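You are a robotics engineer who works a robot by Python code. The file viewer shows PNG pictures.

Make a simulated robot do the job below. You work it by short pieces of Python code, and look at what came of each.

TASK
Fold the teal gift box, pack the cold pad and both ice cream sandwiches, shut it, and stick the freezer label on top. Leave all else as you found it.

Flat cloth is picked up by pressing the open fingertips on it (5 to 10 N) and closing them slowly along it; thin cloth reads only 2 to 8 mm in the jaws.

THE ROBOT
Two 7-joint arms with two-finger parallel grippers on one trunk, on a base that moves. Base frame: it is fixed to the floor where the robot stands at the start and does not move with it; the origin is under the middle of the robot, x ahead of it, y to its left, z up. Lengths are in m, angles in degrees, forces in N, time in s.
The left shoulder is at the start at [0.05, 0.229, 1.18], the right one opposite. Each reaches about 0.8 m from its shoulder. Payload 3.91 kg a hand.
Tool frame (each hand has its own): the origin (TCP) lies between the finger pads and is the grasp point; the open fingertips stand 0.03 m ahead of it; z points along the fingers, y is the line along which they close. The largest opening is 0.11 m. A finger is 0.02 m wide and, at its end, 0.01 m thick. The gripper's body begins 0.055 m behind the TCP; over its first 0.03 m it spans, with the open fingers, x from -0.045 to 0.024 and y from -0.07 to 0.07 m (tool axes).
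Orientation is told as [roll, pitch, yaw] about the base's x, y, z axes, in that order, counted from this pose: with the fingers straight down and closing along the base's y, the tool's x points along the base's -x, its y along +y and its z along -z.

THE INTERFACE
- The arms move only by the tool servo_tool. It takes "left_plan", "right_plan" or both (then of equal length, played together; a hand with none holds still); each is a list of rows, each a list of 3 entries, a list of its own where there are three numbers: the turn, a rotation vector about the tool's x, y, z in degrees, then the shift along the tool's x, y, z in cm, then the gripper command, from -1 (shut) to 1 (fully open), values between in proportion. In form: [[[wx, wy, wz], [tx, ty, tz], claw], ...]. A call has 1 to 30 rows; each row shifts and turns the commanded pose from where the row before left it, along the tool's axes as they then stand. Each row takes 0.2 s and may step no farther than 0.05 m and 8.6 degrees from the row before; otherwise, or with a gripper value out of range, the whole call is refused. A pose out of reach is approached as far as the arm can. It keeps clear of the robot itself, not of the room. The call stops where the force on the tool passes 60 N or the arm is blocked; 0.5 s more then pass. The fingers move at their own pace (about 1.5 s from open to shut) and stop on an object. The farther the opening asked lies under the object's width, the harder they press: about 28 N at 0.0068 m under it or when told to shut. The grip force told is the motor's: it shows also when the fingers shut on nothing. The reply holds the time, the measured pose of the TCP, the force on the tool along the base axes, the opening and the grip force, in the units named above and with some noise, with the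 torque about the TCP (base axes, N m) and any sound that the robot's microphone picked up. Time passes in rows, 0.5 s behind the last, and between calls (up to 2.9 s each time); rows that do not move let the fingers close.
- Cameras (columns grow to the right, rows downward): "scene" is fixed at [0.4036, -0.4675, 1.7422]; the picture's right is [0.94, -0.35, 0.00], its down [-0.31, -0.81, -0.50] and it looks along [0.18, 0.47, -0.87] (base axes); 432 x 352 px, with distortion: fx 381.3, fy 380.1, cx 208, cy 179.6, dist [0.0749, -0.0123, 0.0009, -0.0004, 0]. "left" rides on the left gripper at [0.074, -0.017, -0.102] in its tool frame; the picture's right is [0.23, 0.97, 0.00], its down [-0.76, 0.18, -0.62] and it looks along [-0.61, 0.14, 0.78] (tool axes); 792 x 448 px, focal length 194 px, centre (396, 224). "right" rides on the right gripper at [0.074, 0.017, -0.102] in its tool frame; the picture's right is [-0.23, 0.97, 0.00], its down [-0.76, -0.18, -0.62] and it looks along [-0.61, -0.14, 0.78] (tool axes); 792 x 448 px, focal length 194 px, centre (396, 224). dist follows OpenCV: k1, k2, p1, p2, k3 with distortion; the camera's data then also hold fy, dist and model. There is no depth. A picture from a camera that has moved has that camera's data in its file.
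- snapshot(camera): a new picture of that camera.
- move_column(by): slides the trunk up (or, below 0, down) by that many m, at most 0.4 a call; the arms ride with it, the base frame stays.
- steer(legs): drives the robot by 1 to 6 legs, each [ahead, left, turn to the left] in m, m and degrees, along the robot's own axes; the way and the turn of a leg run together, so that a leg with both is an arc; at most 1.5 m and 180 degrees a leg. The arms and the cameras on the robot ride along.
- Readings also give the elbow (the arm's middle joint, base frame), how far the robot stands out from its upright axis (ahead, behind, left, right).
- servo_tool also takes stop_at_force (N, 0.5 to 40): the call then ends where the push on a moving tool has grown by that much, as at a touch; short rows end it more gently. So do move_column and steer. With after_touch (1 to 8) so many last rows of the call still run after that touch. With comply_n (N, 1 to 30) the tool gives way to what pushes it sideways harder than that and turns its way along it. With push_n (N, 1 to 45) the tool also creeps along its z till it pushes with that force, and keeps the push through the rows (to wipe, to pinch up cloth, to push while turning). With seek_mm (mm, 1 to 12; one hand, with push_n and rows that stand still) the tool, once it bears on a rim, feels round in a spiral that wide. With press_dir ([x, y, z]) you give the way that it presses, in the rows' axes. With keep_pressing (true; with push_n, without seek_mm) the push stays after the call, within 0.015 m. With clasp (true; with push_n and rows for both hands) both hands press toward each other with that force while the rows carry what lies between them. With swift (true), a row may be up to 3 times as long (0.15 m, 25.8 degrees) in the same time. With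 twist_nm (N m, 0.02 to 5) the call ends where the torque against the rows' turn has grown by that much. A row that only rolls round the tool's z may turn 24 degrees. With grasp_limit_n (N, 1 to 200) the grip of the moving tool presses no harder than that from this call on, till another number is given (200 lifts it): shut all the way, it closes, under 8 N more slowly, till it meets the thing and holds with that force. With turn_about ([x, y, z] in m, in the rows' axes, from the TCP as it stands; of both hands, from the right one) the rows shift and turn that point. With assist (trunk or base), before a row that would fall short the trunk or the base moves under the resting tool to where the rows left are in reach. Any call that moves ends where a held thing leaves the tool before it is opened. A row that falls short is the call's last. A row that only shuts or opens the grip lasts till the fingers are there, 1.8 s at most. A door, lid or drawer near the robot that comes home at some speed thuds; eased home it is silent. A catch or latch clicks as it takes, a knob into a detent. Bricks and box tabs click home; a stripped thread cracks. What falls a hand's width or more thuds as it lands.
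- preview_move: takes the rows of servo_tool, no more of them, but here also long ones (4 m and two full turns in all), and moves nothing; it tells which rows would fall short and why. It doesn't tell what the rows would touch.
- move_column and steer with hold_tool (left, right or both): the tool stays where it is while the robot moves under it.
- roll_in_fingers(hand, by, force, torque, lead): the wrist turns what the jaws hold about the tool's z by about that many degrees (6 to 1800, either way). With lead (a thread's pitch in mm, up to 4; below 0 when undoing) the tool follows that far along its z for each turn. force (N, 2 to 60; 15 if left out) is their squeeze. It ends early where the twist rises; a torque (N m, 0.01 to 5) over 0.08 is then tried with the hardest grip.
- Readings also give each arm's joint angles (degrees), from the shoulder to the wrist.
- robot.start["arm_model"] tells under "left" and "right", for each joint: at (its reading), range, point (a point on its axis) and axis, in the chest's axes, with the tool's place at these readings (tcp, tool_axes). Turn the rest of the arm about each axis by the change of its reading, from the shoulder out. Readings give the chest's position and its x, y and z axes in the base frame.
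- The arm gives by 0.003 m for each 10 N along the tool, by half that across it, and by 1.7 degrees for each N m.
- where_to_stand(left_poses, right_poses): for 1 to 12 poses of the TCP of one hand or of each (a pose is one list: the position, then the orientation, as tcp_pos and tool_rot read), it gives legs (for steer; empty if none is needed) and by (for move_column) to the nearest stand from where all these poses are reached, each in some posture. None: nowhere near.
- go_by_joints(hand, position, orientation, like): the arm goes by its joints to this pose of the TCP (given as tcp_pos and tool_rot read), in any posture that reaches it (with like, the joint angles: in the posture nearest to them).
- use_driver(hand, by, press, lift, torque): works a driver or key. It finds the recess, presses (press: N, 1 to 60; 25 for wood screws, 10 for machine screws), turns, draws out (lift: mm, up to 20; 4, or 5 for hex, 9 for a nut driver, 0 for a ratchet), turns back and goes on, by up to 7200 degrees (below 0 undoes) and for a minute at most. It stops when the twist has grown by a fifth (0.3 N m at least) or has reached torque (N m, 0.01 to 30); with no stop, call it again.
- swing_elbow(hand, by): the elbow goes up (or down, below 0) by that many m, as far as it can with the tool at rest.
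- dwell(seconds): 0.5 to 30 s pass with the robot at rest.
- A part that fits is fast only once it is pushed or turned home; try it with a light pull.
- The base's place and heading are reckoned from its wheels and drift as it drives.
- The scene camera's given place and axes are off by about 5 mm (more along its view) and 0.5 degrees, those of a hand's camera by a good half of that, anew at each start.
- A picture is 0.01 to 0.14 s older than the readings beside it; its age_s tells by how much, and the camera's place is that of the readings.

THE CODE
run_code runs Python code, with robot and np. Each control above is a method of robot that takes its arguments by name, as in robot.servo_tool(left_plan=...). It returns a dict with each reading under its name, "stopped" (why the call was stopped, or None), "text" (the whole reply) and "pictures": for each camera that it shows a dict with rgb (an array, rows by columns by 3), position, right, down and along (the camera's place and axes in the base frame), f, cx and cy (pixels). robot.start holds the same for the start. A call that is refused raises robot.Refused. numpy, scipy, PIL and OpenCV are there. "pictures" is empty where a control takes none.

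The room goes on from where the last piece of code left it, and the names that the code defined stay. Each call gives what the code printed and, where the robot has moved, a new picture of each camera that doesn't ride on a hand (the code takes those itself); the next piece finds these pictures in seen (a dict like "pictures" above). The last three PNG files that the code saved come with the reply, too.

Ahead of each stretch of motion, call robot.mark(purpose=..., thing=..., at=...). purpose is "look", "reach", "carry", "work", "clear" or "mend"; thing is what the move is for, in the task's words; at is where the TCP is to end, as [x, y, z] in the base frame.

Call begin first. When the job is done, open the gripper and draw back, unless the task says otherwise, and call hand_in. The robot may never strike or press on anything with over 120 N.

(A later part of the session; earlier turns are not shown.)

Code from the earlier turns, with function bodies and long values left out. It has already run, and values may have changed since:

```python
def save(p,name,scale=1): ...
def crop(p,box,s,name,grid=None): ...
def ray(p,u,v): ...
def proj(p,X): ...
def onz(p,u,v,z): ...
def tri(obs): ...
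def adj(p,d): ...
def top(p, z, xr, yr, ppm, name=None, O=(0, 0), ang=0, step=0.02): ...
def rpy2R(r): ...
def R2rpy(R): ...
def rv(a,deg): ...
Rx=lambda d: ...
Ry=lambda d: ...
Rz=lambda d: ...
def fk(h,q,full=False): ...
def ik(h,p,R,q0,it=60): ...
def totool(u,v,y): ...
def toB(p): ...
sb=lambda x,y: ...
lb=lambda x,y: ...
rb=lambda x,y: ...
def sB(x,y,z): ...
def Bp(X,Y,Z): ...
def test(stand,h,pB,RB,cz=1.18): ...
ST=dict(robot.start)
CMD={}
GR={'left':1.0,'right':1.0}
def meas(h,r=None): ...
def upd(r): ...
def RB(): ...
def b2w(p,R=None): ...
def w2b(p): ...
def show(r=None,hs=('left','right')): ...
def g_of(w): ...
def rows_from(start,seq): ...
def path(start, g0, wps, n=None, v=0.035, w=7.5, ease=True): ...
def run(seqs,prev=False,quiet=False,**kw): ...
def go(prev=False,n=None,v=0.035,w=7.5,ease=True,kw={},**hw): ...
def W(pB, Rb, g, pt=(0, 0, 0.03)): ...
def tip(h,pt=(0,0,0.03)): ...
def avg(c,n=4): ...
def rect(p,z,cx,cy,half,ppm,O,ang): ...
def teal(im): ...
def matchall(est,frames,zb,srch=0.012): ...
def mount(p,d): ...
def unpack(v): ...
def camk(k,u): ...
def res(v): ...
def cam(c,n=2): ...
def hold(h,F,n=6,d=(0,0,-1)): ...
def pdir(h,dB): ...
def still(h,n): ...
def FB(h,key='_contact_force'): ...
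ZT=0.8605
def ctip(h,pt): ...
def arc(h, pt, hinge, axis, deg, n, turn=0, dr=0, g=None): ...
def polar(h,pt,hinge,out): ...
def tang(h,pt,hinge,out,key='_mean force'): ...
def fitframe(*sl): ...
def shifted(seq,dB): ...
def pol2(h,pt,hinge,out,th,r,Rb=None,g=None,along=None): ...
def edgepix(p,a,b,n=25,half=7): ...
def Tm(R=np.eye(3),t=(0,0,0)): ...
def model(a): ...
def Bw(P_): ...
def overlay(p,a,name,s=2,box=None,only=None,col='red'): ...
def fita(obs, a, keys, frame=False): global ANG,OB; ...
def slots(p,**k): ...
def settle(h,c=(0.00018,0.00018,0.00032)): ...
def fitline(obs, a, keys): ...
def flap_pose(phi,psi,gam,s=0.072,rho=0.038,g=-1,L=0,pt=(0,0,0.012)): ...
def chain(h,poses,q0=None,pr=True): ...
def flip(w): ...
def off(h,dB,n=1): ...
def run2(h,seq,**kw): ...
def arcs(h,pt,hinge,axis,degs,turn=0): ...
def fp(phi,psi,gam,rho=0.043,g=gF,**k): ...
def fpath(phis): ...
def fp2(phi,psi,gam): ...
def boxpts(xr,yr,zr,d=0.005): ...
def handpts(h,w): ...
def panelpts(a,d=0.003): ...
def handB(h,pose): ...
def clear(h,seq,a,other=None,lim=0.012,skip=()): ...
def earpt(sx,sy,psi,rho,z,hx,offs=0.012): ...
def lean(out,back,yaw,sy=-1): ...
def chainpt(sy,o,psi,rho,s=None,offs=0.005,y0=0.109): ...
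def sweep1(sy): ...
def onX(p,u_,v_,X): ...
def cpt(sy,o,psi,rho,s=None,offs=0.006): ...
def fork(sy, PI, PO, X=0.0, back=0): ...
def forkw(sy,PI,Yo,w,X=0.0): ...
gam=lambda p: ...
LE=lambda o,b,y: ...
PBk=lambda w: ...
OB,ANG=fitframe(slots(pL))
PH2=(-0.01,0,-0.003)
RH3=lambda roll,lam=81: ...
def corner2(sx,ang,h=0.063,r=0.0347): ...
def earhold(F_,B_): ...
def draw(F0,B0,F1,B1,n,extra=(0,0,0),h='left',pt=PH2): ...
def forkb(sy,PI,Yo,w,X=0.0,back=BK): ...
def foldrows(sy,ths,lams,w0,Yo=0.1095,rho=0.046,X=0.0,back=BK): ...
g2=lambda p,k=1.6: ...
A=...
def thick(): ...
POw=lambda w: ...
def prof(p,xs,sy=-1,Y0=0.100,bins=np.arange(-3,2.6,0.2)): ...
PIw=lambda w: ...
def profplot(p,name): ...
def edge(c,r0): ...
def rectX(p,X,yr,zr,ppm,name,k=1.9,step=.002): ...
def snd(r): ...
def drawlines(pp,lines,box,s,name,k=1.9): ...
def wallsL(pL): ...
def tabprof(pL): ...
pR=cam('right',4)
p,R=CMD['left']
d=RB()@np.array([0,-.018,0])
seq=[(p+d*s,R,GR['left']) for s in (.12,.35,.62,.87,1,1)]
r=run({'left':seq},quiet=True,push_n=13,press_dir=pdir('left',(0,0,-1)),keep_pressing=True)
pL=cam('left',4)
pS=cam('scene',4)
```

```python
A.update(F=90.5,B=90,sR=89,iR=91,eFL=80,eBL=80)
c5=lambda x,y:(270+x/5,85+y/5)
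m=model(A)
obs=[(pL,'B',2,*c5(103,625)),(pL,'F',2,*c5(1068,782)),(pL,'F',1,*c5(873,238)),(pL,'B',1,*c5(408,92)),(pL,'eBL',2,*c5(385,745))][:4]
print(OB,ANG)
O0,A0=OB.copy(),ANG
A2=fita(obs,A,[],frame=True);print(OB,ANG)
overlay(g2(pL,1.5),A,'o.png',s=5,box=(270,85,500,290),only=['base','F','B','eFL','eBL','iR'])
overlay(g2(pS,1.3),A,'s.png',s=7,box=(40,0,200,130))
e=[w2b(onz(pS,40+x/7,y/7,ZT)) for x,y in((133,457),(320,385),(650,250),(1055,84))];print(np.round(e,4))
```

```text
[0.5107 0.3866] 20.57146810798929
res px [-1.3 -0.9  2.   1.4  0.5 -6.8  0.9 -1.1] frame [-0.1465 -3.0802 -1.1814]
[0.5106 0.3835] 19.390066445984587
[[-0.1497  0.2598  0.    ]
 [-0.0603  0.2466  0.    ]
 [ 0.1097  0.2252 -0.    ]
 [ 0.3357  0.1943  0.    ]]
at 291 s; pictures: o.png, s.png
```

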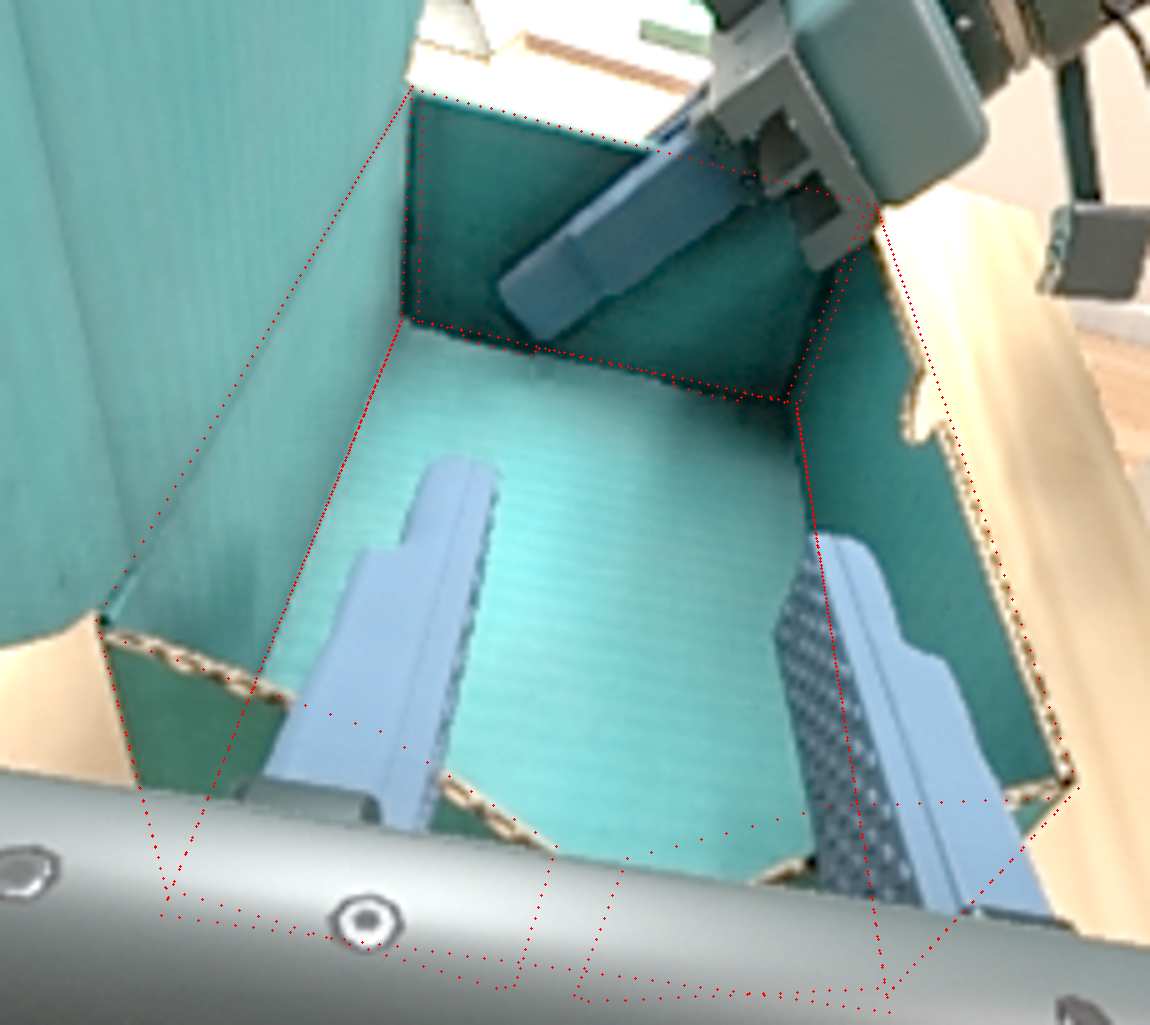

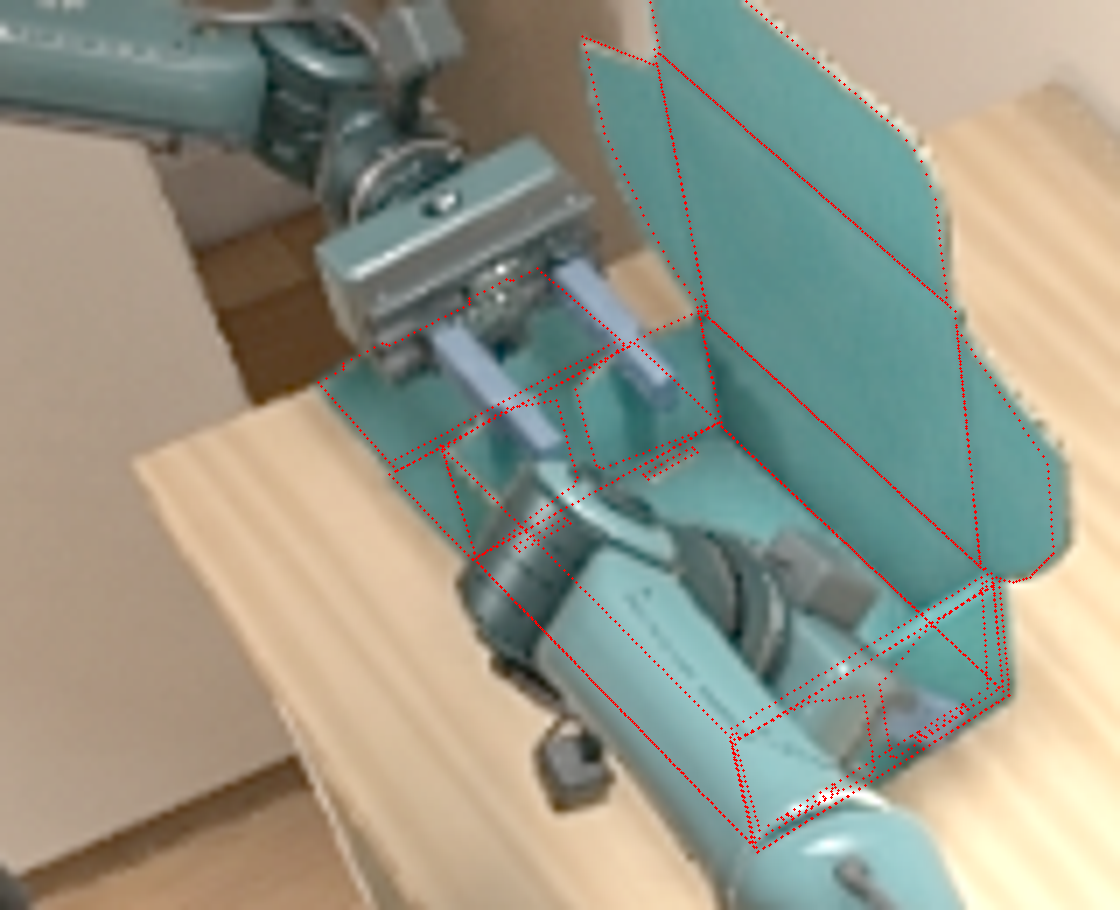

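```python
A.update(F=90.3,B=90,eFL=73,eBL=80,fR=5)
YL=0.021
def hookpose(w,lam,L=None,back=6):
    L=(0.001,YL,.003) if L is None else L
    return W(L,lean(lam,back,0,-1),g_of(w),(0,-w/2-.01,.03))
def padY(pose,Z=.055):
    p,R,g=pose;w=(g+1)*.055;a=w2b(p+R@[0,w/2,.03]);d=RB().T@R[:,2];s=(a[2]-Z)/d[2];return (a-d*s).round(4),round(s,4)
for w_,l_ in((.11,19),(.1,20),(.088,22),(.086,22),(.086,30),(.086,34)): print(w_,l_,padY(hookpose(w_,l_)))
pm,Rm=meas('right');print(w2b(pm),R2rpy(RB().T@Rm),tip('right'))
p,R=CMD['right']
wp=[(pm+np.array([0,0,.006]),Rm,g_of(.022)),
    W((0.006,-.106,.05),lean(0,34,0),g_of(.028)),
    W((0.0,-.095,.095),lean(3,24,0),g_of(.04)),
    W((0,-.01,.118),lean(14,10,0),g_of(.085)),
    hookpose(.11,19,(-.005,YL-.018,.058)),
    hookpose(.11,19,(-.002,YL-.008,.028))]
sq=path(CMD['right'],GR['right'],wp,v=.03)
print(len(sq))
lp=(*meas('left'),GR['left'])
clear('right',sq[::2]+[sq[-1],hookpose(.11,19),hookpose(.087,22)],A,other=lp)
chain('right',sq[::3]+[hookpose(.11,19),hookpose(0,40)])
run({'right':sq},prev=True);
```

```text
0.11 19 (array([-0.0004,  0.13  ,  0.055 ]), np.float64(0.0138))
0.1 20 (array([-0.0006,  0.1191,  0.055 ]), np.float64(0.0154))
0.088 22 (array([-0.0007,  0.1057,  0.055 ]), np.float64(0.0166))
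0.086 22 (array([-0.0008,  0.1035,  0.055 ]), np.float64(0.0174))
0.086 30 (array([0.0005, 0.1018, 0.055 ]), np.float64(0.0046))
0.086 34 (array([0.0012, 0.1017, 0.055 ]), np.float64(-0.002))
[ 0.0086 -0.1066  0.0421] [ -1.1    -39.7      0.5099] [ 0.0278 -0.107   0.019 ]
13
0 [ 0.03  -0.106  0.014] ['fing-base 6', 'fing-eFR 3', 'fing-eBR 3', 'fing-oR 1', 'fing-sR 1', 'fing-iR 0', 'fing-table 7', 'body-eFR 2', 'body-oR 2', 'body-sR 1', 'body-iR 2']
1 [ 0.008 -0.106  0.046] ['fing-oR 12', 'fing-sR 9', 'fing-iR 9']
2 [-0.    -0.094  0.096] []
3 [ 0.    -0.041  0.115] []
4 [-0.002  0.019  0.112] []
5 [-0.005  0.065  0.078] ['fing-OTHER 15']
6 [-0.002  0.074  0.049] ['fing-OTHER 12']
7 [-0.002  0.074  0.049] ['fing-OTHER 12']
8 [0.001 0.082 0.024] ['fing-base 2', 'fing-eFL 9', 'fing-OTHER 12', 'fing-table 2', 'body-OTHER 27']
9 [0.001 0.071 0.023] ['fing-base 2', 'fing-eFL 1', 'fing-eBL 1', 'fing-OTHER 12', 'fing-table 2']
[  85   -2 -109   87 -136   72  -84] err 0.000 tcp [ 0.011 -0.106  0.037] wrist [-0.11 -0.1   0.18] elbow [-0.17 -0.38  0.28] cam [-0.11 -0.09  0.07]
[  94    1 -103   91 -116   74  -90] err 0.000 tcp [-0.012 -0.103  0.099] wrist [-0.11 -0.11  0.26] elbow [-0.16 -0.39  0.33] cam [-0.13 -0.09  0.15]
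[  95   -6  -94   74  -95   73 -105] err 0.000 tcp [-0.007 -0.046  0.144] wrist [-0.05 -0.08  0.32] elbow [-0.16 -0.36  0.34] cam [-0.1  -0.04  0.23]
[  89  -20  -91   52  -89   70 -114] err 0.000 tcp [-0.009  0.038  0.125] wrist [-0.03 -0.02  0.3 ] elbow [-0.18 -0.28  0.31] cam [-0.1   0.03  0.22]
[  82  -22  -91   40  -92   67 -120] err 0.061 tcp [-0.005  0.065  0.077] wrist [ 0.   -0.04  0.25] elbow [-0.18 -0.27  0.28] cam [-0.09  0.05  0.17]
[  79  -22  -91   35  -94   65 -122] err 0.096 tcp [-0.002  0.073  0.052] wrist [ 0.02 -0.05  0.22] elbow [-0.19 -0.27  0.26] cam [-0.09  0.06  0.15]
[  70   -4  -87   64  -93   47 -124] err 0.000 tcp [-0.002  0.009  0.032] wrist [-0.02 -0.11  0.18] elbow [-0.18 -0.36  0.21] cam [-0.09 -0.04  0.11]
right hand would fall short: row 12, 13 (row 12: joint 2 at its end (1 is at the shoulder); short by 0.019 m and 0.0 degrees; no clear posture reaches the last pose from here; it does with the base 0.1 m ahead and 0.0 to the left; it does with the tool turned by [14.0, 4.0, 2.0] degrees about the base axes; with assist the robot looks for a place from which the rows are in reach)
at 291 s; pictures: scene
```

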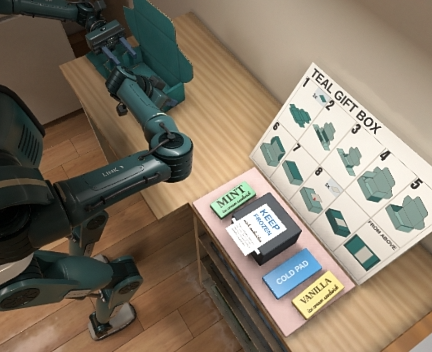

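```python
def lp_(pose): return [float(x) for x in pose[0]]+[float(x) for x in R2rpy(pose[1])]
def IL(Y,Z,lam,w,X=0,back=0,pt=None):
    return W((X,Y,Z),lean(lam,back,0,1),g_of(w),pt if pt is not None else (0,-w/2-.01,.03))
lps=[IL(.26,-.006,78,0,.033),IL(.24,-.003,78,0,.033),IL(.2,.07,65,0),IL(.15,.105,55,.03),IL(.09,.11,45,.054),forkb(1,(.067,.0935),.1103,.054),fork(1,(.1,.02),(.112,.02),0,37)]
rps=[hookpose(.11,19),hookpose(.11,19,(-.005,YL-.018,.058)),hookpose(.087,22),hookpose(0,38)]
chain('left',[IL(.22,.09,70,0)]+lps)
print(robot.where_to_stand(left_poses=[lp_(x) for x in lps],right_poses=[lp_(x) for x in rps])['text'])
print([ (j['range']) for j in robot.start['arm_model']['left']['joints']] if 'joints' in robot.start['arm_model']['left'] else robot.start['arm_model']['left'])
print(w2b(onz(pS,81,108,0)),w2b(onz(pS,42,124,0)),w2b(onz(pS,66,34,0)))
```

```text
[  31   56  -12   51  -58  107 -171] err 0.086 tcp [0.    0.252 0.091] wrist [-0.    0.43  0.16] elbow [-0.28  0.32  0.17] cam [-0.07  0.34  0.14]
[  53   44  -16    4  -76  114 -171] err 0.236 tcp [ 0.033  0.291 -0.01 ] wrist [-0.    0.45  0.06] elbow [-0.2   0.27  0.19] cam [-0.04  0.39  0.03]
[  51   43  -12    7  -78  114 -171] err 0.222 tcp [ 0.033  0.271 -0.007] wrist [0.01 0.44 0.06] elbow [-0.2   0.26  0.18] cam [-0.04  0.37  0.03]
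[  26   46    7   59  -78  111 -171] err 0.057 tcp [0.    0.231 0.074] wrist [-0.    0.4   0.15] elbow [-0.28  0.29  0.13] cam [-0.07  0.32  0.13]
[  24   55   -5   76  -71   98 -171] err 0.000 tcp [0.    0.189 0.102] wrist [0.   0.34 0.21] elbow [-0.3   0.32  0.16] cam [-0.07  0.26  0.17]
[  29   59  -18   88  -75   89 -160] err 0.000 tcp [-0.     0.137  0.105] wrist [0.   0.27 0.24] elbow [-0.29  0.33  0.18] cam [-0.07  0.2   0.19]
[  33   63  -27   99  -82   80 -150] err 0.000 tcp [-0.003  0.107  0.101] wrist [-0.02  0.22  0.25] elbow [-0.29  0.34  0.2 ] cam [-0.09  0.15  0.19]
[  30   68  -48  127 -147   71 -116] err 0.000 tcp [-0.018  0.106  0.044] wrist [-0.13  0.11  0.2 ] elbow [-0.31  0.35  0.21] cam [-0.14  0.09  0.08]
legs: [[0.075, 0.15, 0.0]]
by: -0.2
{'at': [108.91, 39.11, -79.57, 107.2, -68.61, 106.3, -107.39], 'range': [[-66.0, 170.0], [-23.0, 147.0], [-147.0, 147.0], [2.0, 144.0], [-164.0, 164.0], [-115.0, 115.0], [-172.0, 172.0]], 'point': [[0.05, 0.1646, 0.0], [0.05, 0.229, 0.0], [0.1183, 0.2877, 0.0234], [0.2881, 0.4093, 0.0854], [0.3329, 0.3289, 0.1194], [0.3915, 0.1422, 0.1768], [0.3916, 0.1422, 0.1218]], 'axis': [[0.0, -1.0, 0.0], [-0.324, 0.0, 0.9461], [-0.7341, -0.6308, -0.2514], [0.4267, -0.1405, -0.8934], [-0.2876, 0.9155, -0.2813], [0.954, 0.2997, 0.0003], [-0.0005, 0.0005, 1.0]], 'slides': [False, False, False, False, False, False, False], 'tcp': [0.3916, 0.1421, -0.0132], 'tool_axes': [[-1.0, -0.001, -0.0005], [-0.001, 1.0, -0.0005], [0.0005, -0.0005, -1.0]]}
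[ 0.0011  0.8705 -0.8605] [-0.2286  0.9075 -0.8605] [ 0.2587  1.4839 -0.8605]
at 291 s; pictures: scene
```

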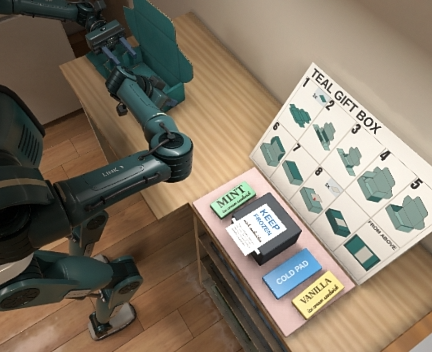

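```python
def pol(th,R_): return (.1085+R_*np.cos(np.radians(th)),.0015+R_*np.sin(np.radians(th)))
for bk in (5,12):
    lps=[IL(.257,-.012,40,0,.033,bk),IL(*pol(25,.122),40,0,.02,bk),IL(*pol(70,.11),40,0,0,bk),IL(.09,.11,38,.054,0,bk),forkb(1,(.067,.0935),.1103,.054),fork(1,(.1,.02),(.112,.02),0,37)]
    chain('left',[IL(.22,.09,50,0,.02,bk)]+lps)
    print(robot.where_to_stand(left_poses=[lp_(x) for x in lps],right_poses=[lp_(x) for x in rps])['text'])
def chain_at(h,poses,dx,dy,dth=0,dz=0):
    C=Rz(dth)@np.array(ST['chest axes']).T;c=np.array(ST['chest position'])+Rz(12.2)@[dx,dy,dz];q=np.array(ST[h+'_joint angles'])
    for p,R,g in poses:
        q,e,Ps=ik(h,C.T@(p-c),C.T@R,q,it=40);print('  ',h,q.round().astype(int),'err %.3f'%e,'elbow',w2b(C@Ps[3]+c).round(2))
for d in((0,.10,0),(0.03,.12,0),(0.05,.1,7)):
    print(d);chain_at('right',[(*meas('right'),0)]+rps,*d);chain_at('left',[(*meas('left'),0)]+lps,*d)
print(ST['stands out'],w2b(np.array(ST['chest position'])))
```

```text
[  37   69  -33   67  -57   88 -171] err 0.061 tcp [0.017 0.249 0.102] wrist [0.   0.39 0.22] elbow [-0.3   0.35  0.23] cam [-0.07  0.31  0.18]
[  34   56  -20   53  -83   91 -171] err 0.112 tcp [0.03  0.284 0.004] wrist [0.01 0.41 0.15] elbow [-0.27  0.32  0.18] cam [-0.05  0.33  0.09]
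[  27   61  -13   72  -80   92 -171] err 0.032 tcp [0.017 0.246 0.07 ] wrist [0.   0.37 0.21] elbow [-0.3   0.34  0.19] cam [-0.07  0.29  0.15]
[  26   66  -15   91  -75   86 -160] err 0.000 tcp [-0.003  0.173  0.121] wrist [-0.02  0.29  0.27] elbow [-0.31  0.35  0.2 ] cam [-0.09  0.22  0.21]
[  30   65  -22   96  -78   82 -155] err 0.000 tcp [-0.003  0.138  0.111] wrist [-0.02  0.25  0.26] elbow [-0.3   0.35  0.21] cam [-0.09  0.18  0.2 ]
[  34   64  -29   99  -80   78 -151] err 0.000 tcp [-0.003  0.107  0.101] wrist [-0.02  0.22  0.25] elbow [-0.29  0.34  0.2 ] cam [-0.09  0.15  0.19]
[  31   68  -50  127 -147   70 -115] err 0.000 tcp [-0.018  0.106  0.044] wrist [-0.13  0.11  0.2 ] elbow [-0.3   0.35  0.21] cam [-0.14  0.09  0.08]
legs: [[0.075, 0.075, 0.0]]
by: 0.0
[  32   77  -36   75  -49   74 -171] err 0.071 tcp [0.014 0.249 0.101] wrist [-0.03  0.39  0.22] elbow [-0.32  0.37  0.25] cam [-0.08  0.3   0.17]
[  22   57  -10   62  -83   84 -171] err 0.097 tcp [0.027 0.284 0.004] wrist [-0.01  0.4   0.15] elbow [-0.3   0.33  0.16] cam [-0.07  0.32  0.08]
[  16   61   -3   79  -81   86 -171] err 0.021 tcp [0.014 0.246 0.069] wrist [-0.03  0.36  0.21] elbow [-0.32  0.34  0.17] cam [-0.08  0.29  0.14]
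[  15   66   -4   98  -78   80 -158] err 0.000 tcp [-0.006  0.173  0.121] wrist [-0.05  0.29  0.26] elbow [-0.33  0.36  0.2 ] cam [-0.1   0.21  0.2 ]
[  19   66  -13  102  -82   75 -153] err 0.000 tcp [-0.006  0.137  0.11 ] wrist [-0.05  0.25  0.26] elbow [-0.32  0.35  0.2 ] cam [-0.1   0.18  0.19]
[  33   63  -27   99  -81   80 -150] err 0.000 tcp [-0.003  0.107  0.101] wrist [-0.02  0.22  0.25] elbow [-0.29  0.34  0.2 ] cam [-0.09  0.15  0.19]
[  30   68  -48  127 -147   71 -116] err 0.000 tcp [-0.018  0.106  0.044] wrist [-0.13  0.11  0.2 ] elbow [-0.31  0.35  0.21] cam [-0.14  0.09  0.08]
legs: [[0.075, 0.075, 0.0]]
by: 0.0
(0, 0.1, 0)
   right [  87   17 -110  104 -140   71  -83] err 0.000 elbow [-0.17 -0.38  0.29]
   right [  81   -7  -94   67  -96   64 -112] err 0.000 elbow [-0.16 -0.26  0.26]
   right [  87   -2  -92   74  -91   68 -110] err 0.000 elbow [-0.15 -0.28  0.3 ]
   right [  80   -2  -93   71  -95   62 -113] err 0.000 elbow [-0.16 -0.28  0.26]
   right [  70   13  -88   81  -93   49 -123] err 0.000 elbow [-0.18 -0.36  0.21]
   left [  48   61  -72   88  -17   56 -108] err 0.000 elbow [-0.25  0.43  0.21]
   left [  21   65  -28   84  -73   65 -171] err 0.020 elbow [-0.31  0.45  0.19]
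   left [  19   67  -19   97  -78   68 -160] err 0.000 elbow [-0.31  0.45  0.2 ]
   left [  28   67  -26  111  -83   67 -142] err 0.000 elbow [-0.29  0.45  0.21]
   left [  37   65  -37  113  -88   65 -135] err 0.000 elbow [-0.27  0.44  0.21]
   left [  48   59  -48  107  -86   69 -134] err 0.000 elbow [-0.24  0.42  0.21]
   left [  64   54  -87  127 -150   80  -94] err 0.000 elbow [-0.2   0.4   0.23]
(0.03, 0.12, 0)
   right [  87   21 -111  112 -143   74  -80] err 0.000 elbow [-0.15 -0.38  0.29]
   right [  81   -1  -95   79  -98   64 -105] err 0.000 elbow [-0.12 -0.27  0.27]
   right [  88    3  -93   86  -93   67 -103] err 0.000 elbow [-0.12 -0.29  0.3 ]
   right [  80    3  -95   83  -98   61 -105] err 0.000 elbow [-0.13 -0.29  0.26]
   right [  71   19  -90   91  -97   48 -116] err 0.000 elbow [-0.16 -0.37  0.21]
   left [  45   64  -72   96  -16   50 -109] err 0.000 elbow [-0.23  0.45  0.21]
   left [  19   74  -36   93  -67   54 -171] err 0.013 elbow [-0.29  0.48  0.23]
   left [  14   75  -22  106  -73   58 -158] err 0.000 elbow [-0.3   0.49  0.24]
   left [  25   72  -26  119  -83   62 -137] err 0.000 elbow [-0.28  0.48  0.23]
   left [  34   68  -37  121  -91   62 -129] err 0.000 elbow [-0.25  0.47  0.22]
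   left [  46   61  -48  115  -89   67 -128] err 0.000 elbow [-0.22  0.44  0.21]
   left [  66   52  -92  132 -152   85  -88] err 0.000 elbow [-0.16  0.4   0.23]
(0.05, 0.1, 7)
   right [  88   24 -113  119 -144   80  -72] err 0.000 elbow [-0.09 -0.38  0.3 ]
   right [  82    5  -96   87 -102   64  -94] err 0.000 elbow [-0.08 -0.28  0.27]
   right [ 88   9 -94  94 -96  67 -93] err 0.000 elbow [-0.07 -0.3   0.31]
   right [  81    9  -96   91 -103   61  -95] err 0.000 elbow [-0.08 -0.3   0.26]
   right [  71   25  -91  100 -105   46 -103] err 0.000 elbow [-0.11 -0.39  0.22]
   left [  49   58  -73   93  -21   54 -106] err 0.000 elbow [-0.24  0.44  0.2 ]
   left [  27   65  -37   89  -74   63 -171] err 0.013 elbow [-0.3   0.46  0.19]
   left [  25   66  -29  102  -78   67 -159] err 0.000 elbow [-0.31  0.46  0.2 ]
   left [  35   65  -35  116  -83   67 -140] err 0.000 elbow [-0.29  0.46  0.21]
   left [  43   62  -45  118  -90   64 -133] err 0.000 elbow [-0.27  0.45  0.21]
   left [  52   56  -55  113  -87   68 -132] err 0.000 elbow [-0.23  0.43  0.21]
   left [  68   48  -94  131 -151   82  -91] err 0.000 elbow [-0.18  0.4   0.23]
[0.522, 0.295, 0.562, 0.295] [-0.4958 -0.1396  0.3138]
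at 291 s; pictures: scene
```

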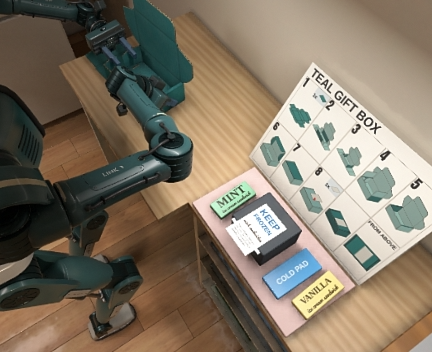

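```python
pm,Rm=meas('right')
wp=[(pm+np.array([0,0,.004]),Rm,g_of(.024)),
    W((0.004,-.106,.052),lean(0,34,0),g_of(.032)),
    W((-.008,-.098,.095),lean(4,22,0),g_of(.05)),
    W((-.017,-.069,.112),lean(14,10,0),g_of(.085))]
robot.mark(purpose='clear',thing='teal gift box: right wall',at=[float(x) for x in wp[-1][0]])
sq=path(CMD['right'],GR['right'],wp,v=.028)
r=run({'right':sq},grasp_limit_n=200);snd(r)
print('L',tip('left',PH2),FB('left'),ST['left_opening'])
pL=cam('left',6);pR=cam('right',4)
crop(g2(pL,2.2),(340,90,445,180),10,'c.png');save(g2(pR,1.5),'r.png',2)
```

```text
right aim-meas mm [ 4.3 -0.9  8.1]
right B [-0.0265 -0.0753  0.1326] rpyB [ 13.5 -11.1  -2.4] F_B [-0.8 -0.1 -0.6] open 0.0848 gf 0.0 q [  80    1  -79   84 -108   84 -106]
t 293.1 stopped None chest [0.092, 0.0887, 1.1773] ["right joints allow a turn about the tool's z of: [300.0, -70.0]"]
L [-0.0014  0.1029  0.0626] [-1.27  1.82 12.6 ] 0.0476
at 293 s; pictures: scene, c.png, r.png
```

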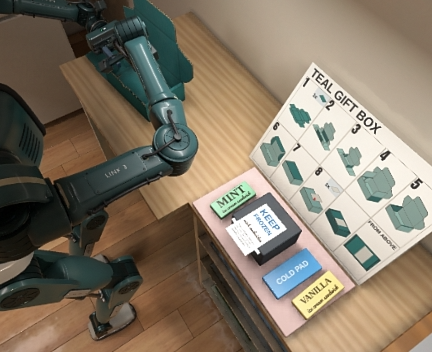

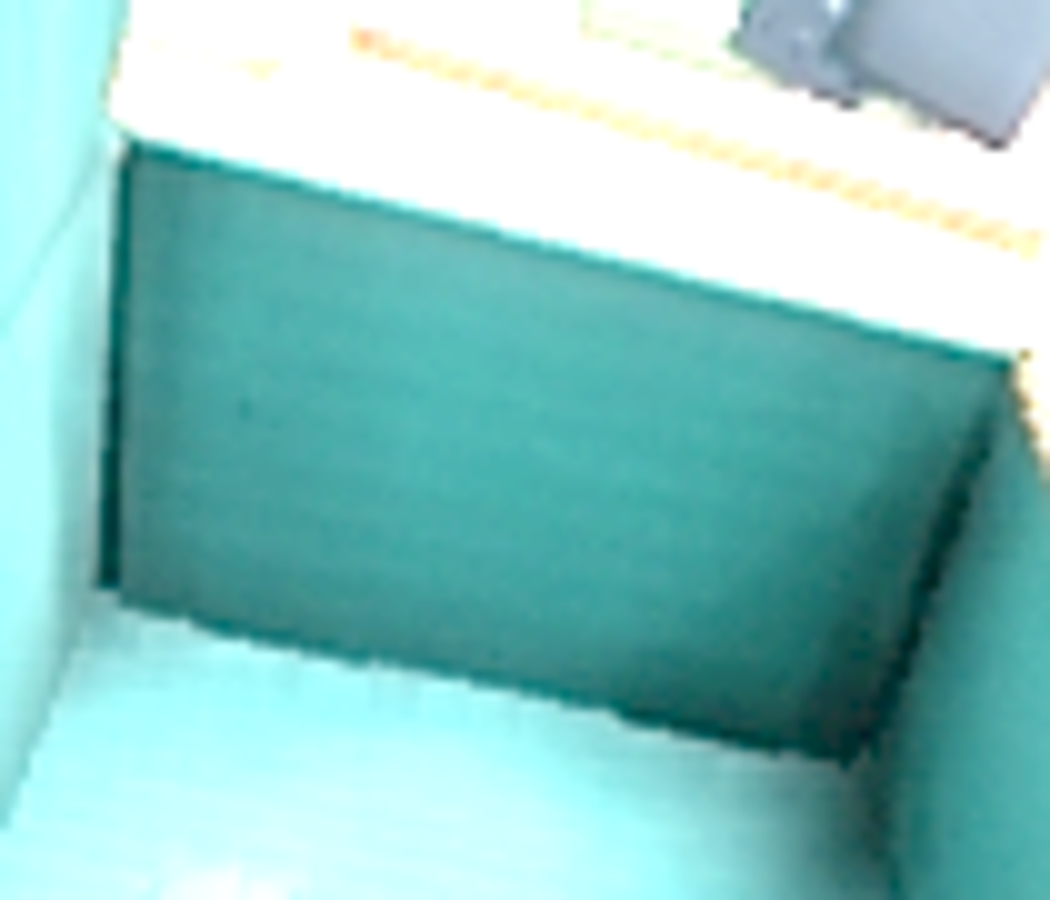

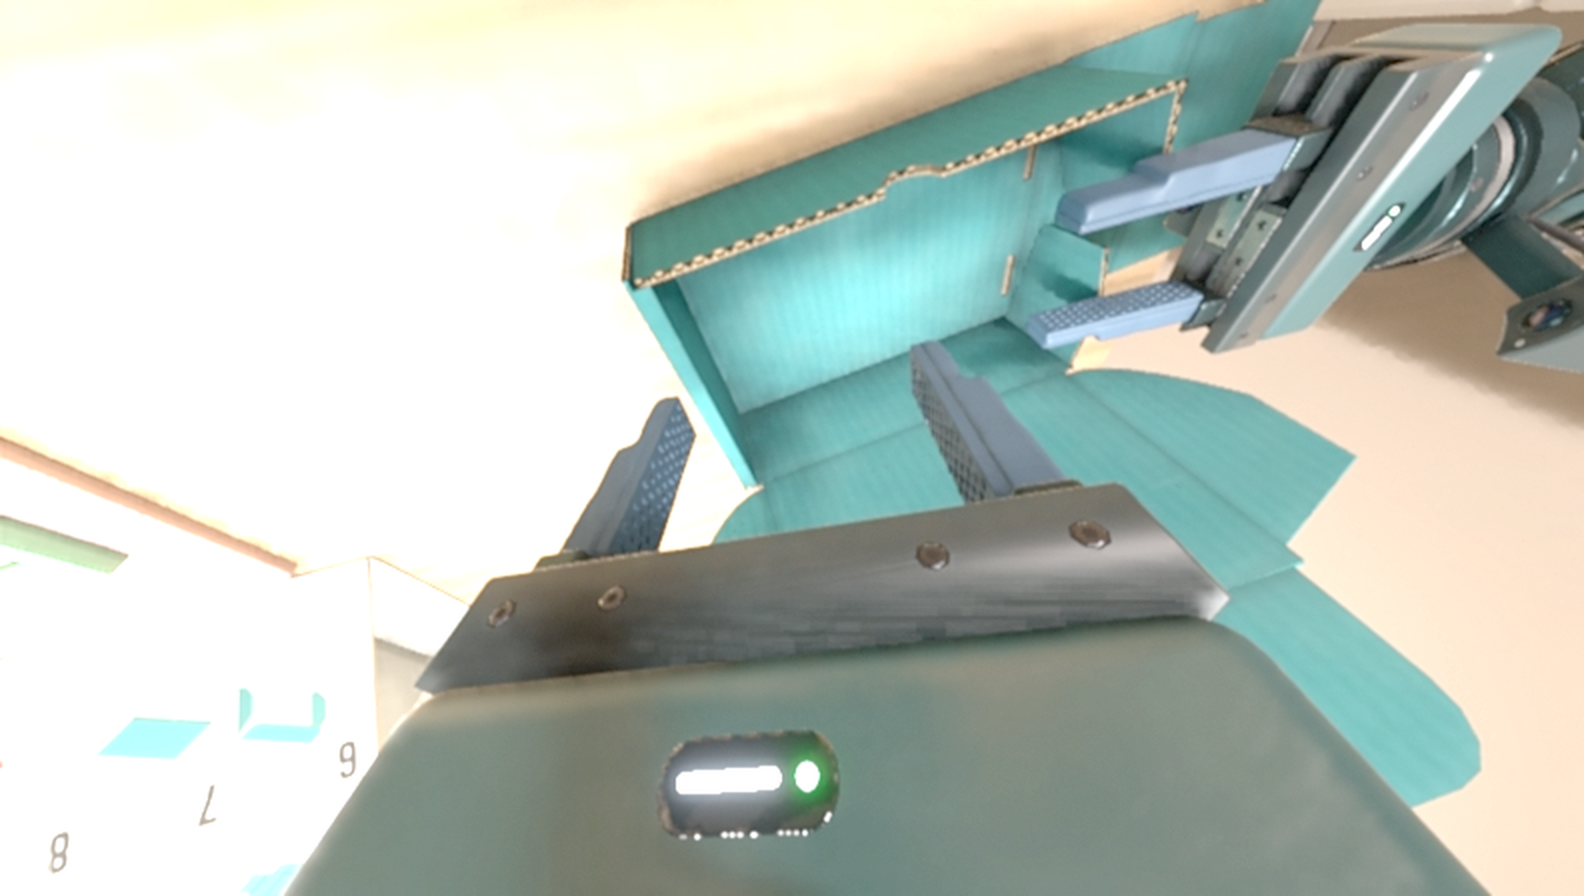

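```python
pl0=meas('left')
robot.mark(purpose='reach',thing='teal gift box: left ears and floor',at=[float(x) for x in meas('right')[0]+Rz(12.2)@[0,.1,0]])
r=upd(robot.steer(legs=[[0,.10,0]],hold_tool='left'));show(r);print(r['robot x, y, heading'],r.get('left_still pressing with'))
CMD['right']=meas('right');settle('left')
pL=cam('left',4);pR=cam('right',4);pS=cam('scene',4)
overlay(g2(pL,1.5),A,'o.png',s=4,box=(250,40,540,290),only=['base','F','B','eFL','eBL','iR']);overlay(g2(pR,1.5),A,'r.png',s=3,box=(220,20,640,300),only=['base','F','B','eFL','eBL','iR','oL','iL','slot11','slot-11'])
```

```text
left B [-0.0006  0.0987  0.0724] rpyB [-3.8 81.2 86.3] F_B [-2.3 -0.2 13.4] open 0.0476 gf 0.0 q [  54   62  -81   88  -11   54 -112]
right B [-0.012   0.0254  0.1323] rpyB [ 13.5 -11.2  -2.4] F_B [-1.   0.2  0.3] open 0.0848 gf 0.0 q [  80    1  -79   84 -108   84 -106]
t 295.7 stopped None chest [0.0709, 0.1873, 1.1765] []
[0.0675, 0.1872, 12.2] 13
at 296 s; pictures: scene, o.png, r.png
```

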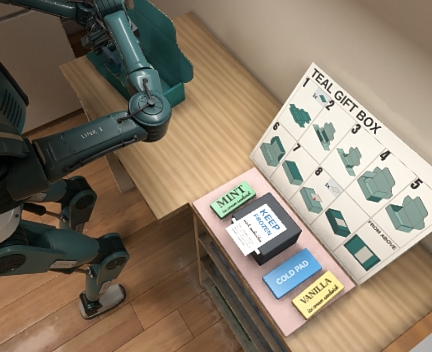

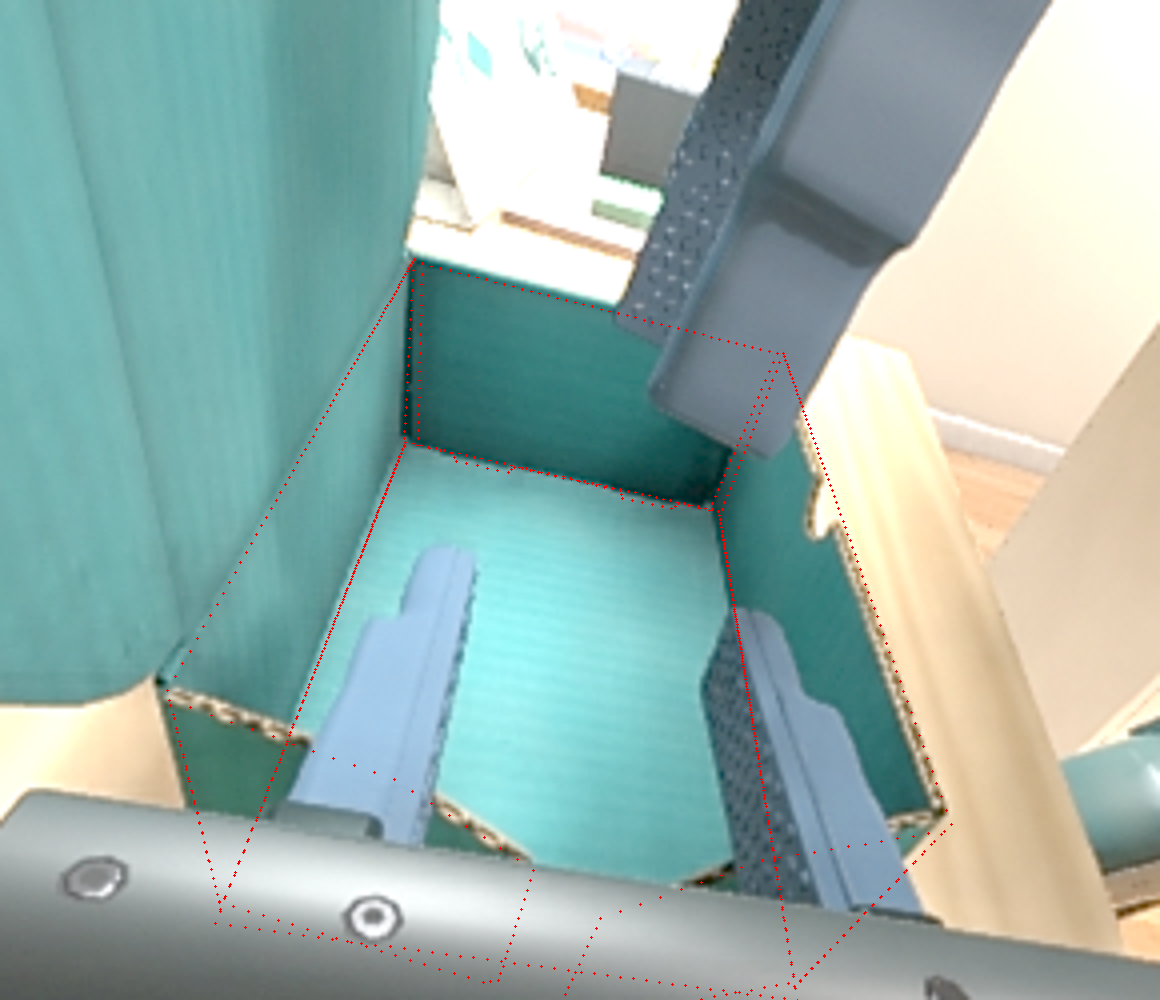

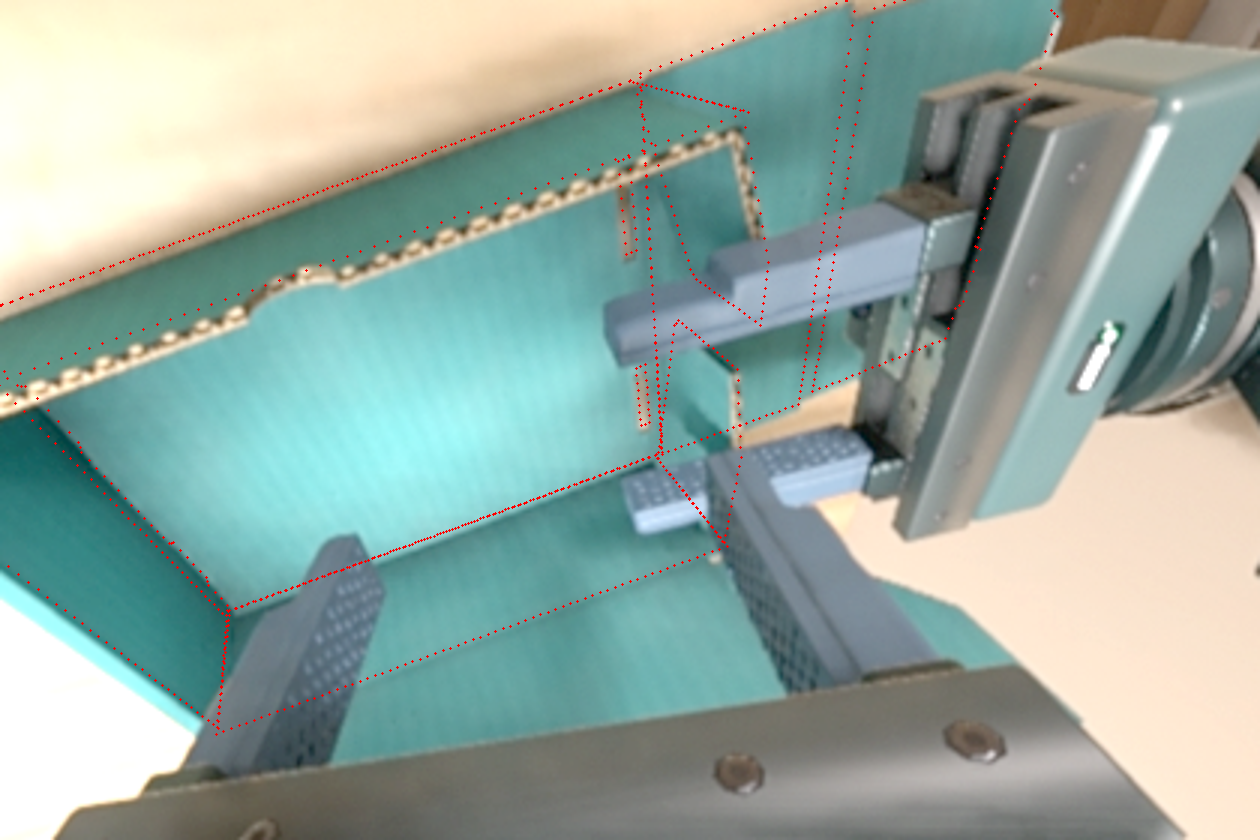

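```python
XH=0.0028
def hookpose(w,lam,dL=(0,0,0),back=6):
    return W(np.array([XH,YL,.003])+dL,lean(lam,back,0,-1),g_of(w),(0,-w/2-.01,.03))
wp=[hookpose(.11,19,(-.005,-.017,.052)),hookpose(.11,19,(-.0006,-.002,.006))]
robot.mark(purpose='reach',thing='teal gift box: left ears and floor',at=[float(x) for x in wp[-1][0]])
r=go(right=wp,v=.025,kw={});snd(r)
print(padY((*meas('right'),GR['right'])),tip('right',(0,-.065,.03)))
pL=cam('left',4);pR=cam('right',4)
crop(g2(pL,1.6),(270,120,520,290),5,'c.png');crop(g2(pR,1.6),(300,60,640,290),4,'r.png')
```

```text
right aim-meas mm [0.8 0.3 0.1]
right B [-0.0018  0.0705  0.0583] rpyB [19.  -5.9 -2.3] F_B [-0.  -0.4 -0.4] open 0.11 gf 0.1 q [  72   -6  -81   69 -108   74 -113]
t 297.3 stopped None chest [0.0709, 0.187, 1.1765] ["right joints allow a turn about the tool's z of: [290.0, -60.0]"]
(array([0.0009, 0.1297, 0.055 ]), np.float64(0.0076)) [0.0012 0.0186 0.009 ]
at 297 s; pictures: scene, c.png, r.png
```

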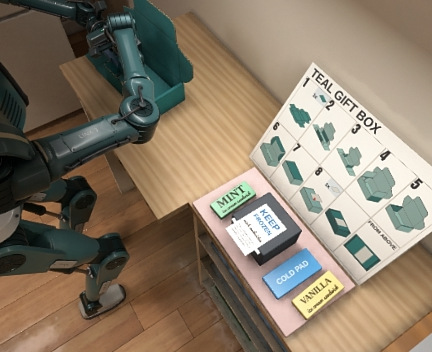

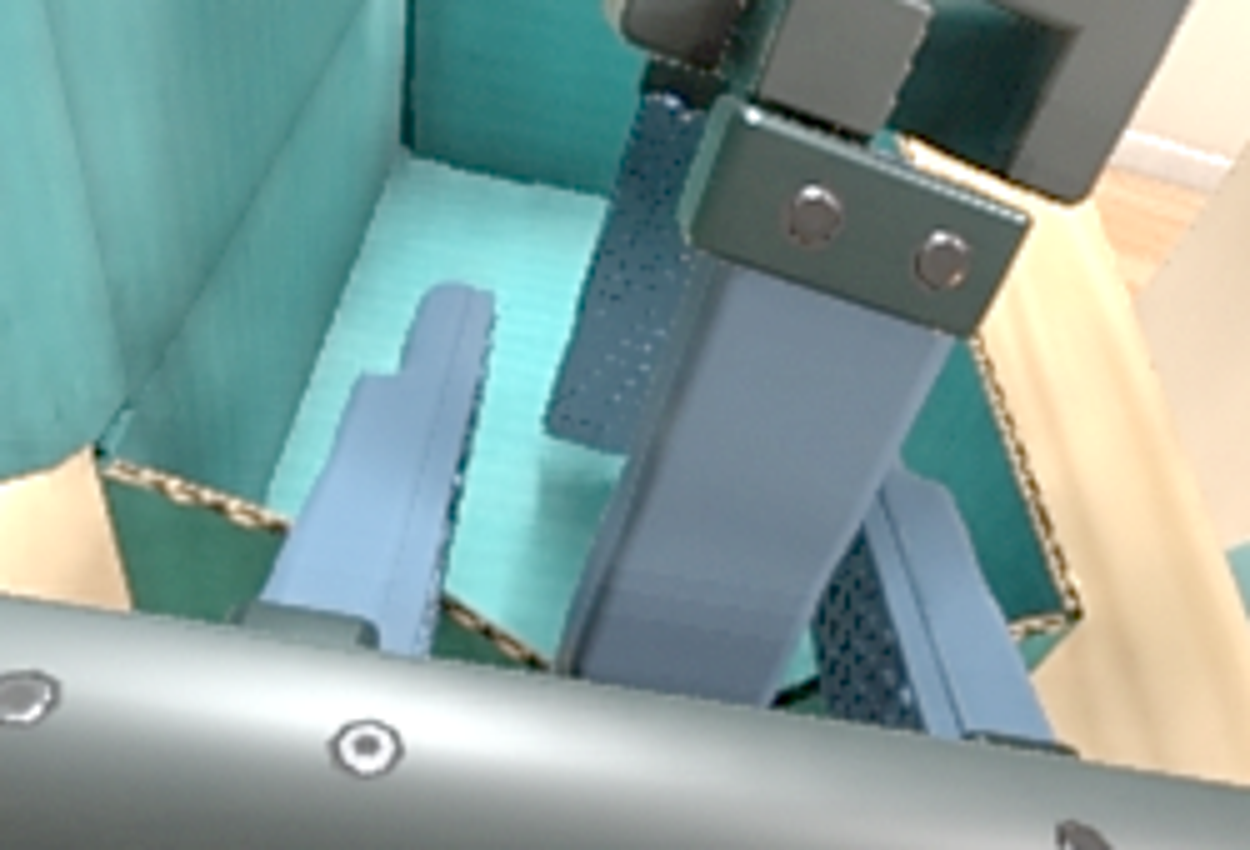

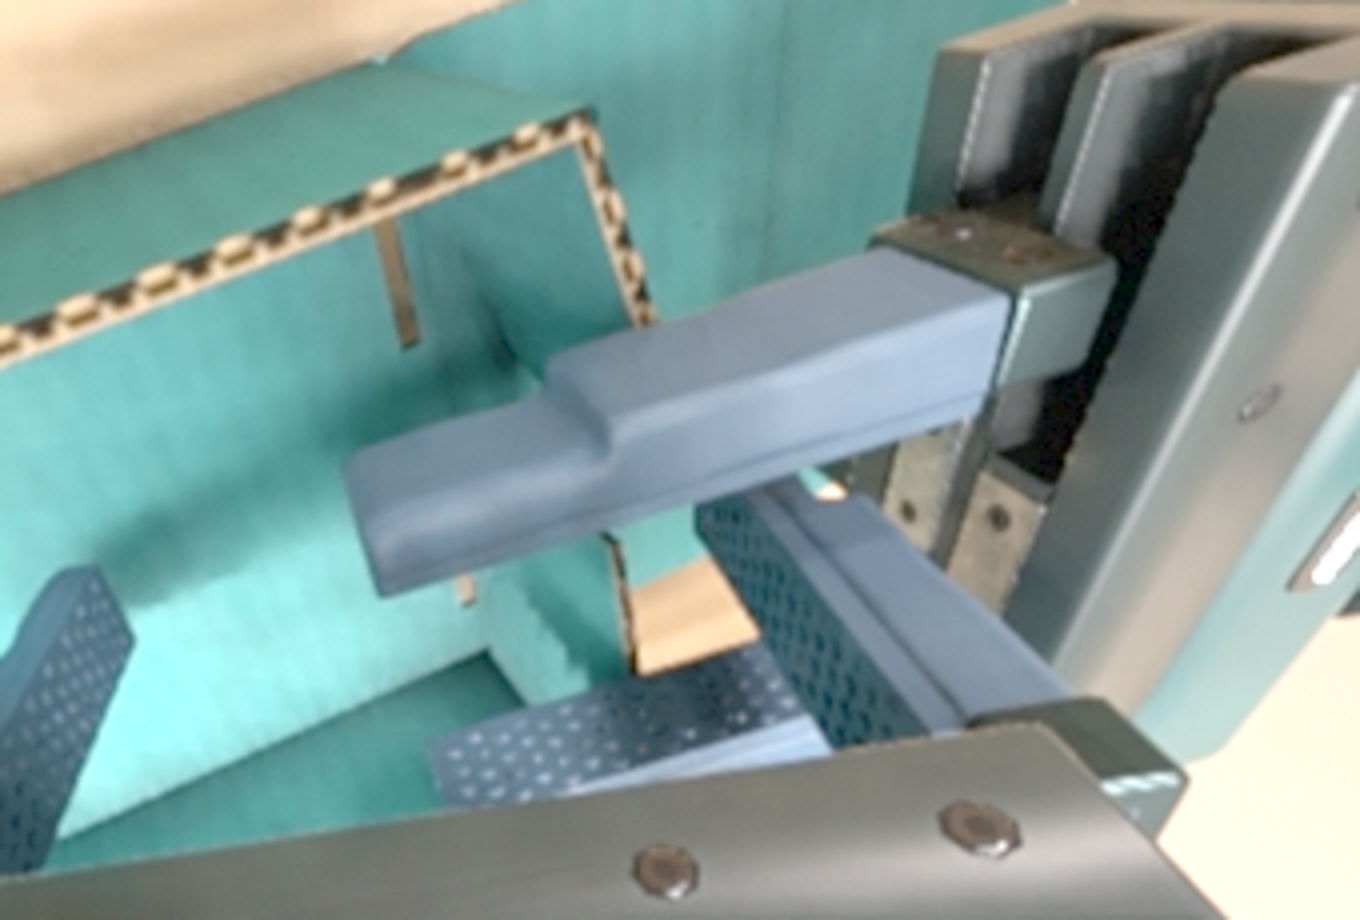

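```python
seq=[hookpose(.11,19,(0,0,dz)) for dz in (.002,-.001,-.002,-.002,-.002)]
seq+=[hookpose(w_,l_,(0,0,-.002)) for w_,l_ in((.106,19.5),(.101,20.2),(.096,21),(.091,21.6),(.087,22),(.087,22))]
robot.mark(purpose='work',thing='teal gift box: left ears',at=[float(x) for x in seq[-1][0]])
r=run({'right':seq},push_n=12,press_dir=pdir('right',(0,0,-1)),keep_pressing=True);snd(r);settle('right')
w_=ST['right_opening'];print(padY((*meas('right'),g_of(w_))),tip('right',(0,-w_/2-.01,.03)),FB('right','_torque'))
print('L',tip('left',PH2),FB('left'),ST['left_opening'])
pL=cam('left',4);pR=cam('right',4)
crop(g2(pL,1.6),(270,120,520,290),5,'c.png');crop(g2(pR,1.6),(300,60,640,290),4,'r.png')
```

```text
right aim-meas mm [ 1.6 -0.4  0.6]
right B [-0.0019  0.0598  0.0481] rpyB [21.5 -5.8 -2.2] F_B [-0.2  4.4 11. ] open 0.0871 gf 1.5 q [  71   -3  -81   71 -108   71 -114]
t 299.7 stopped None chest [0.0711, 0.1869, 1.1771] ["right joints allow a turn about the tool's z of: [300.0, -60.0]"]
(array([-0.0009,  0.1039,  0.055 ]), np.float64(0.0203)) [0.0014 0.0208 0.0008] [-0.43  0.14 -0.12]
L [-0.001   0.0991  0.0636] [ 2.22 -9.05 12.5 ] 0.0479
at 300 s; pictures: scene, c.png, r.png
```

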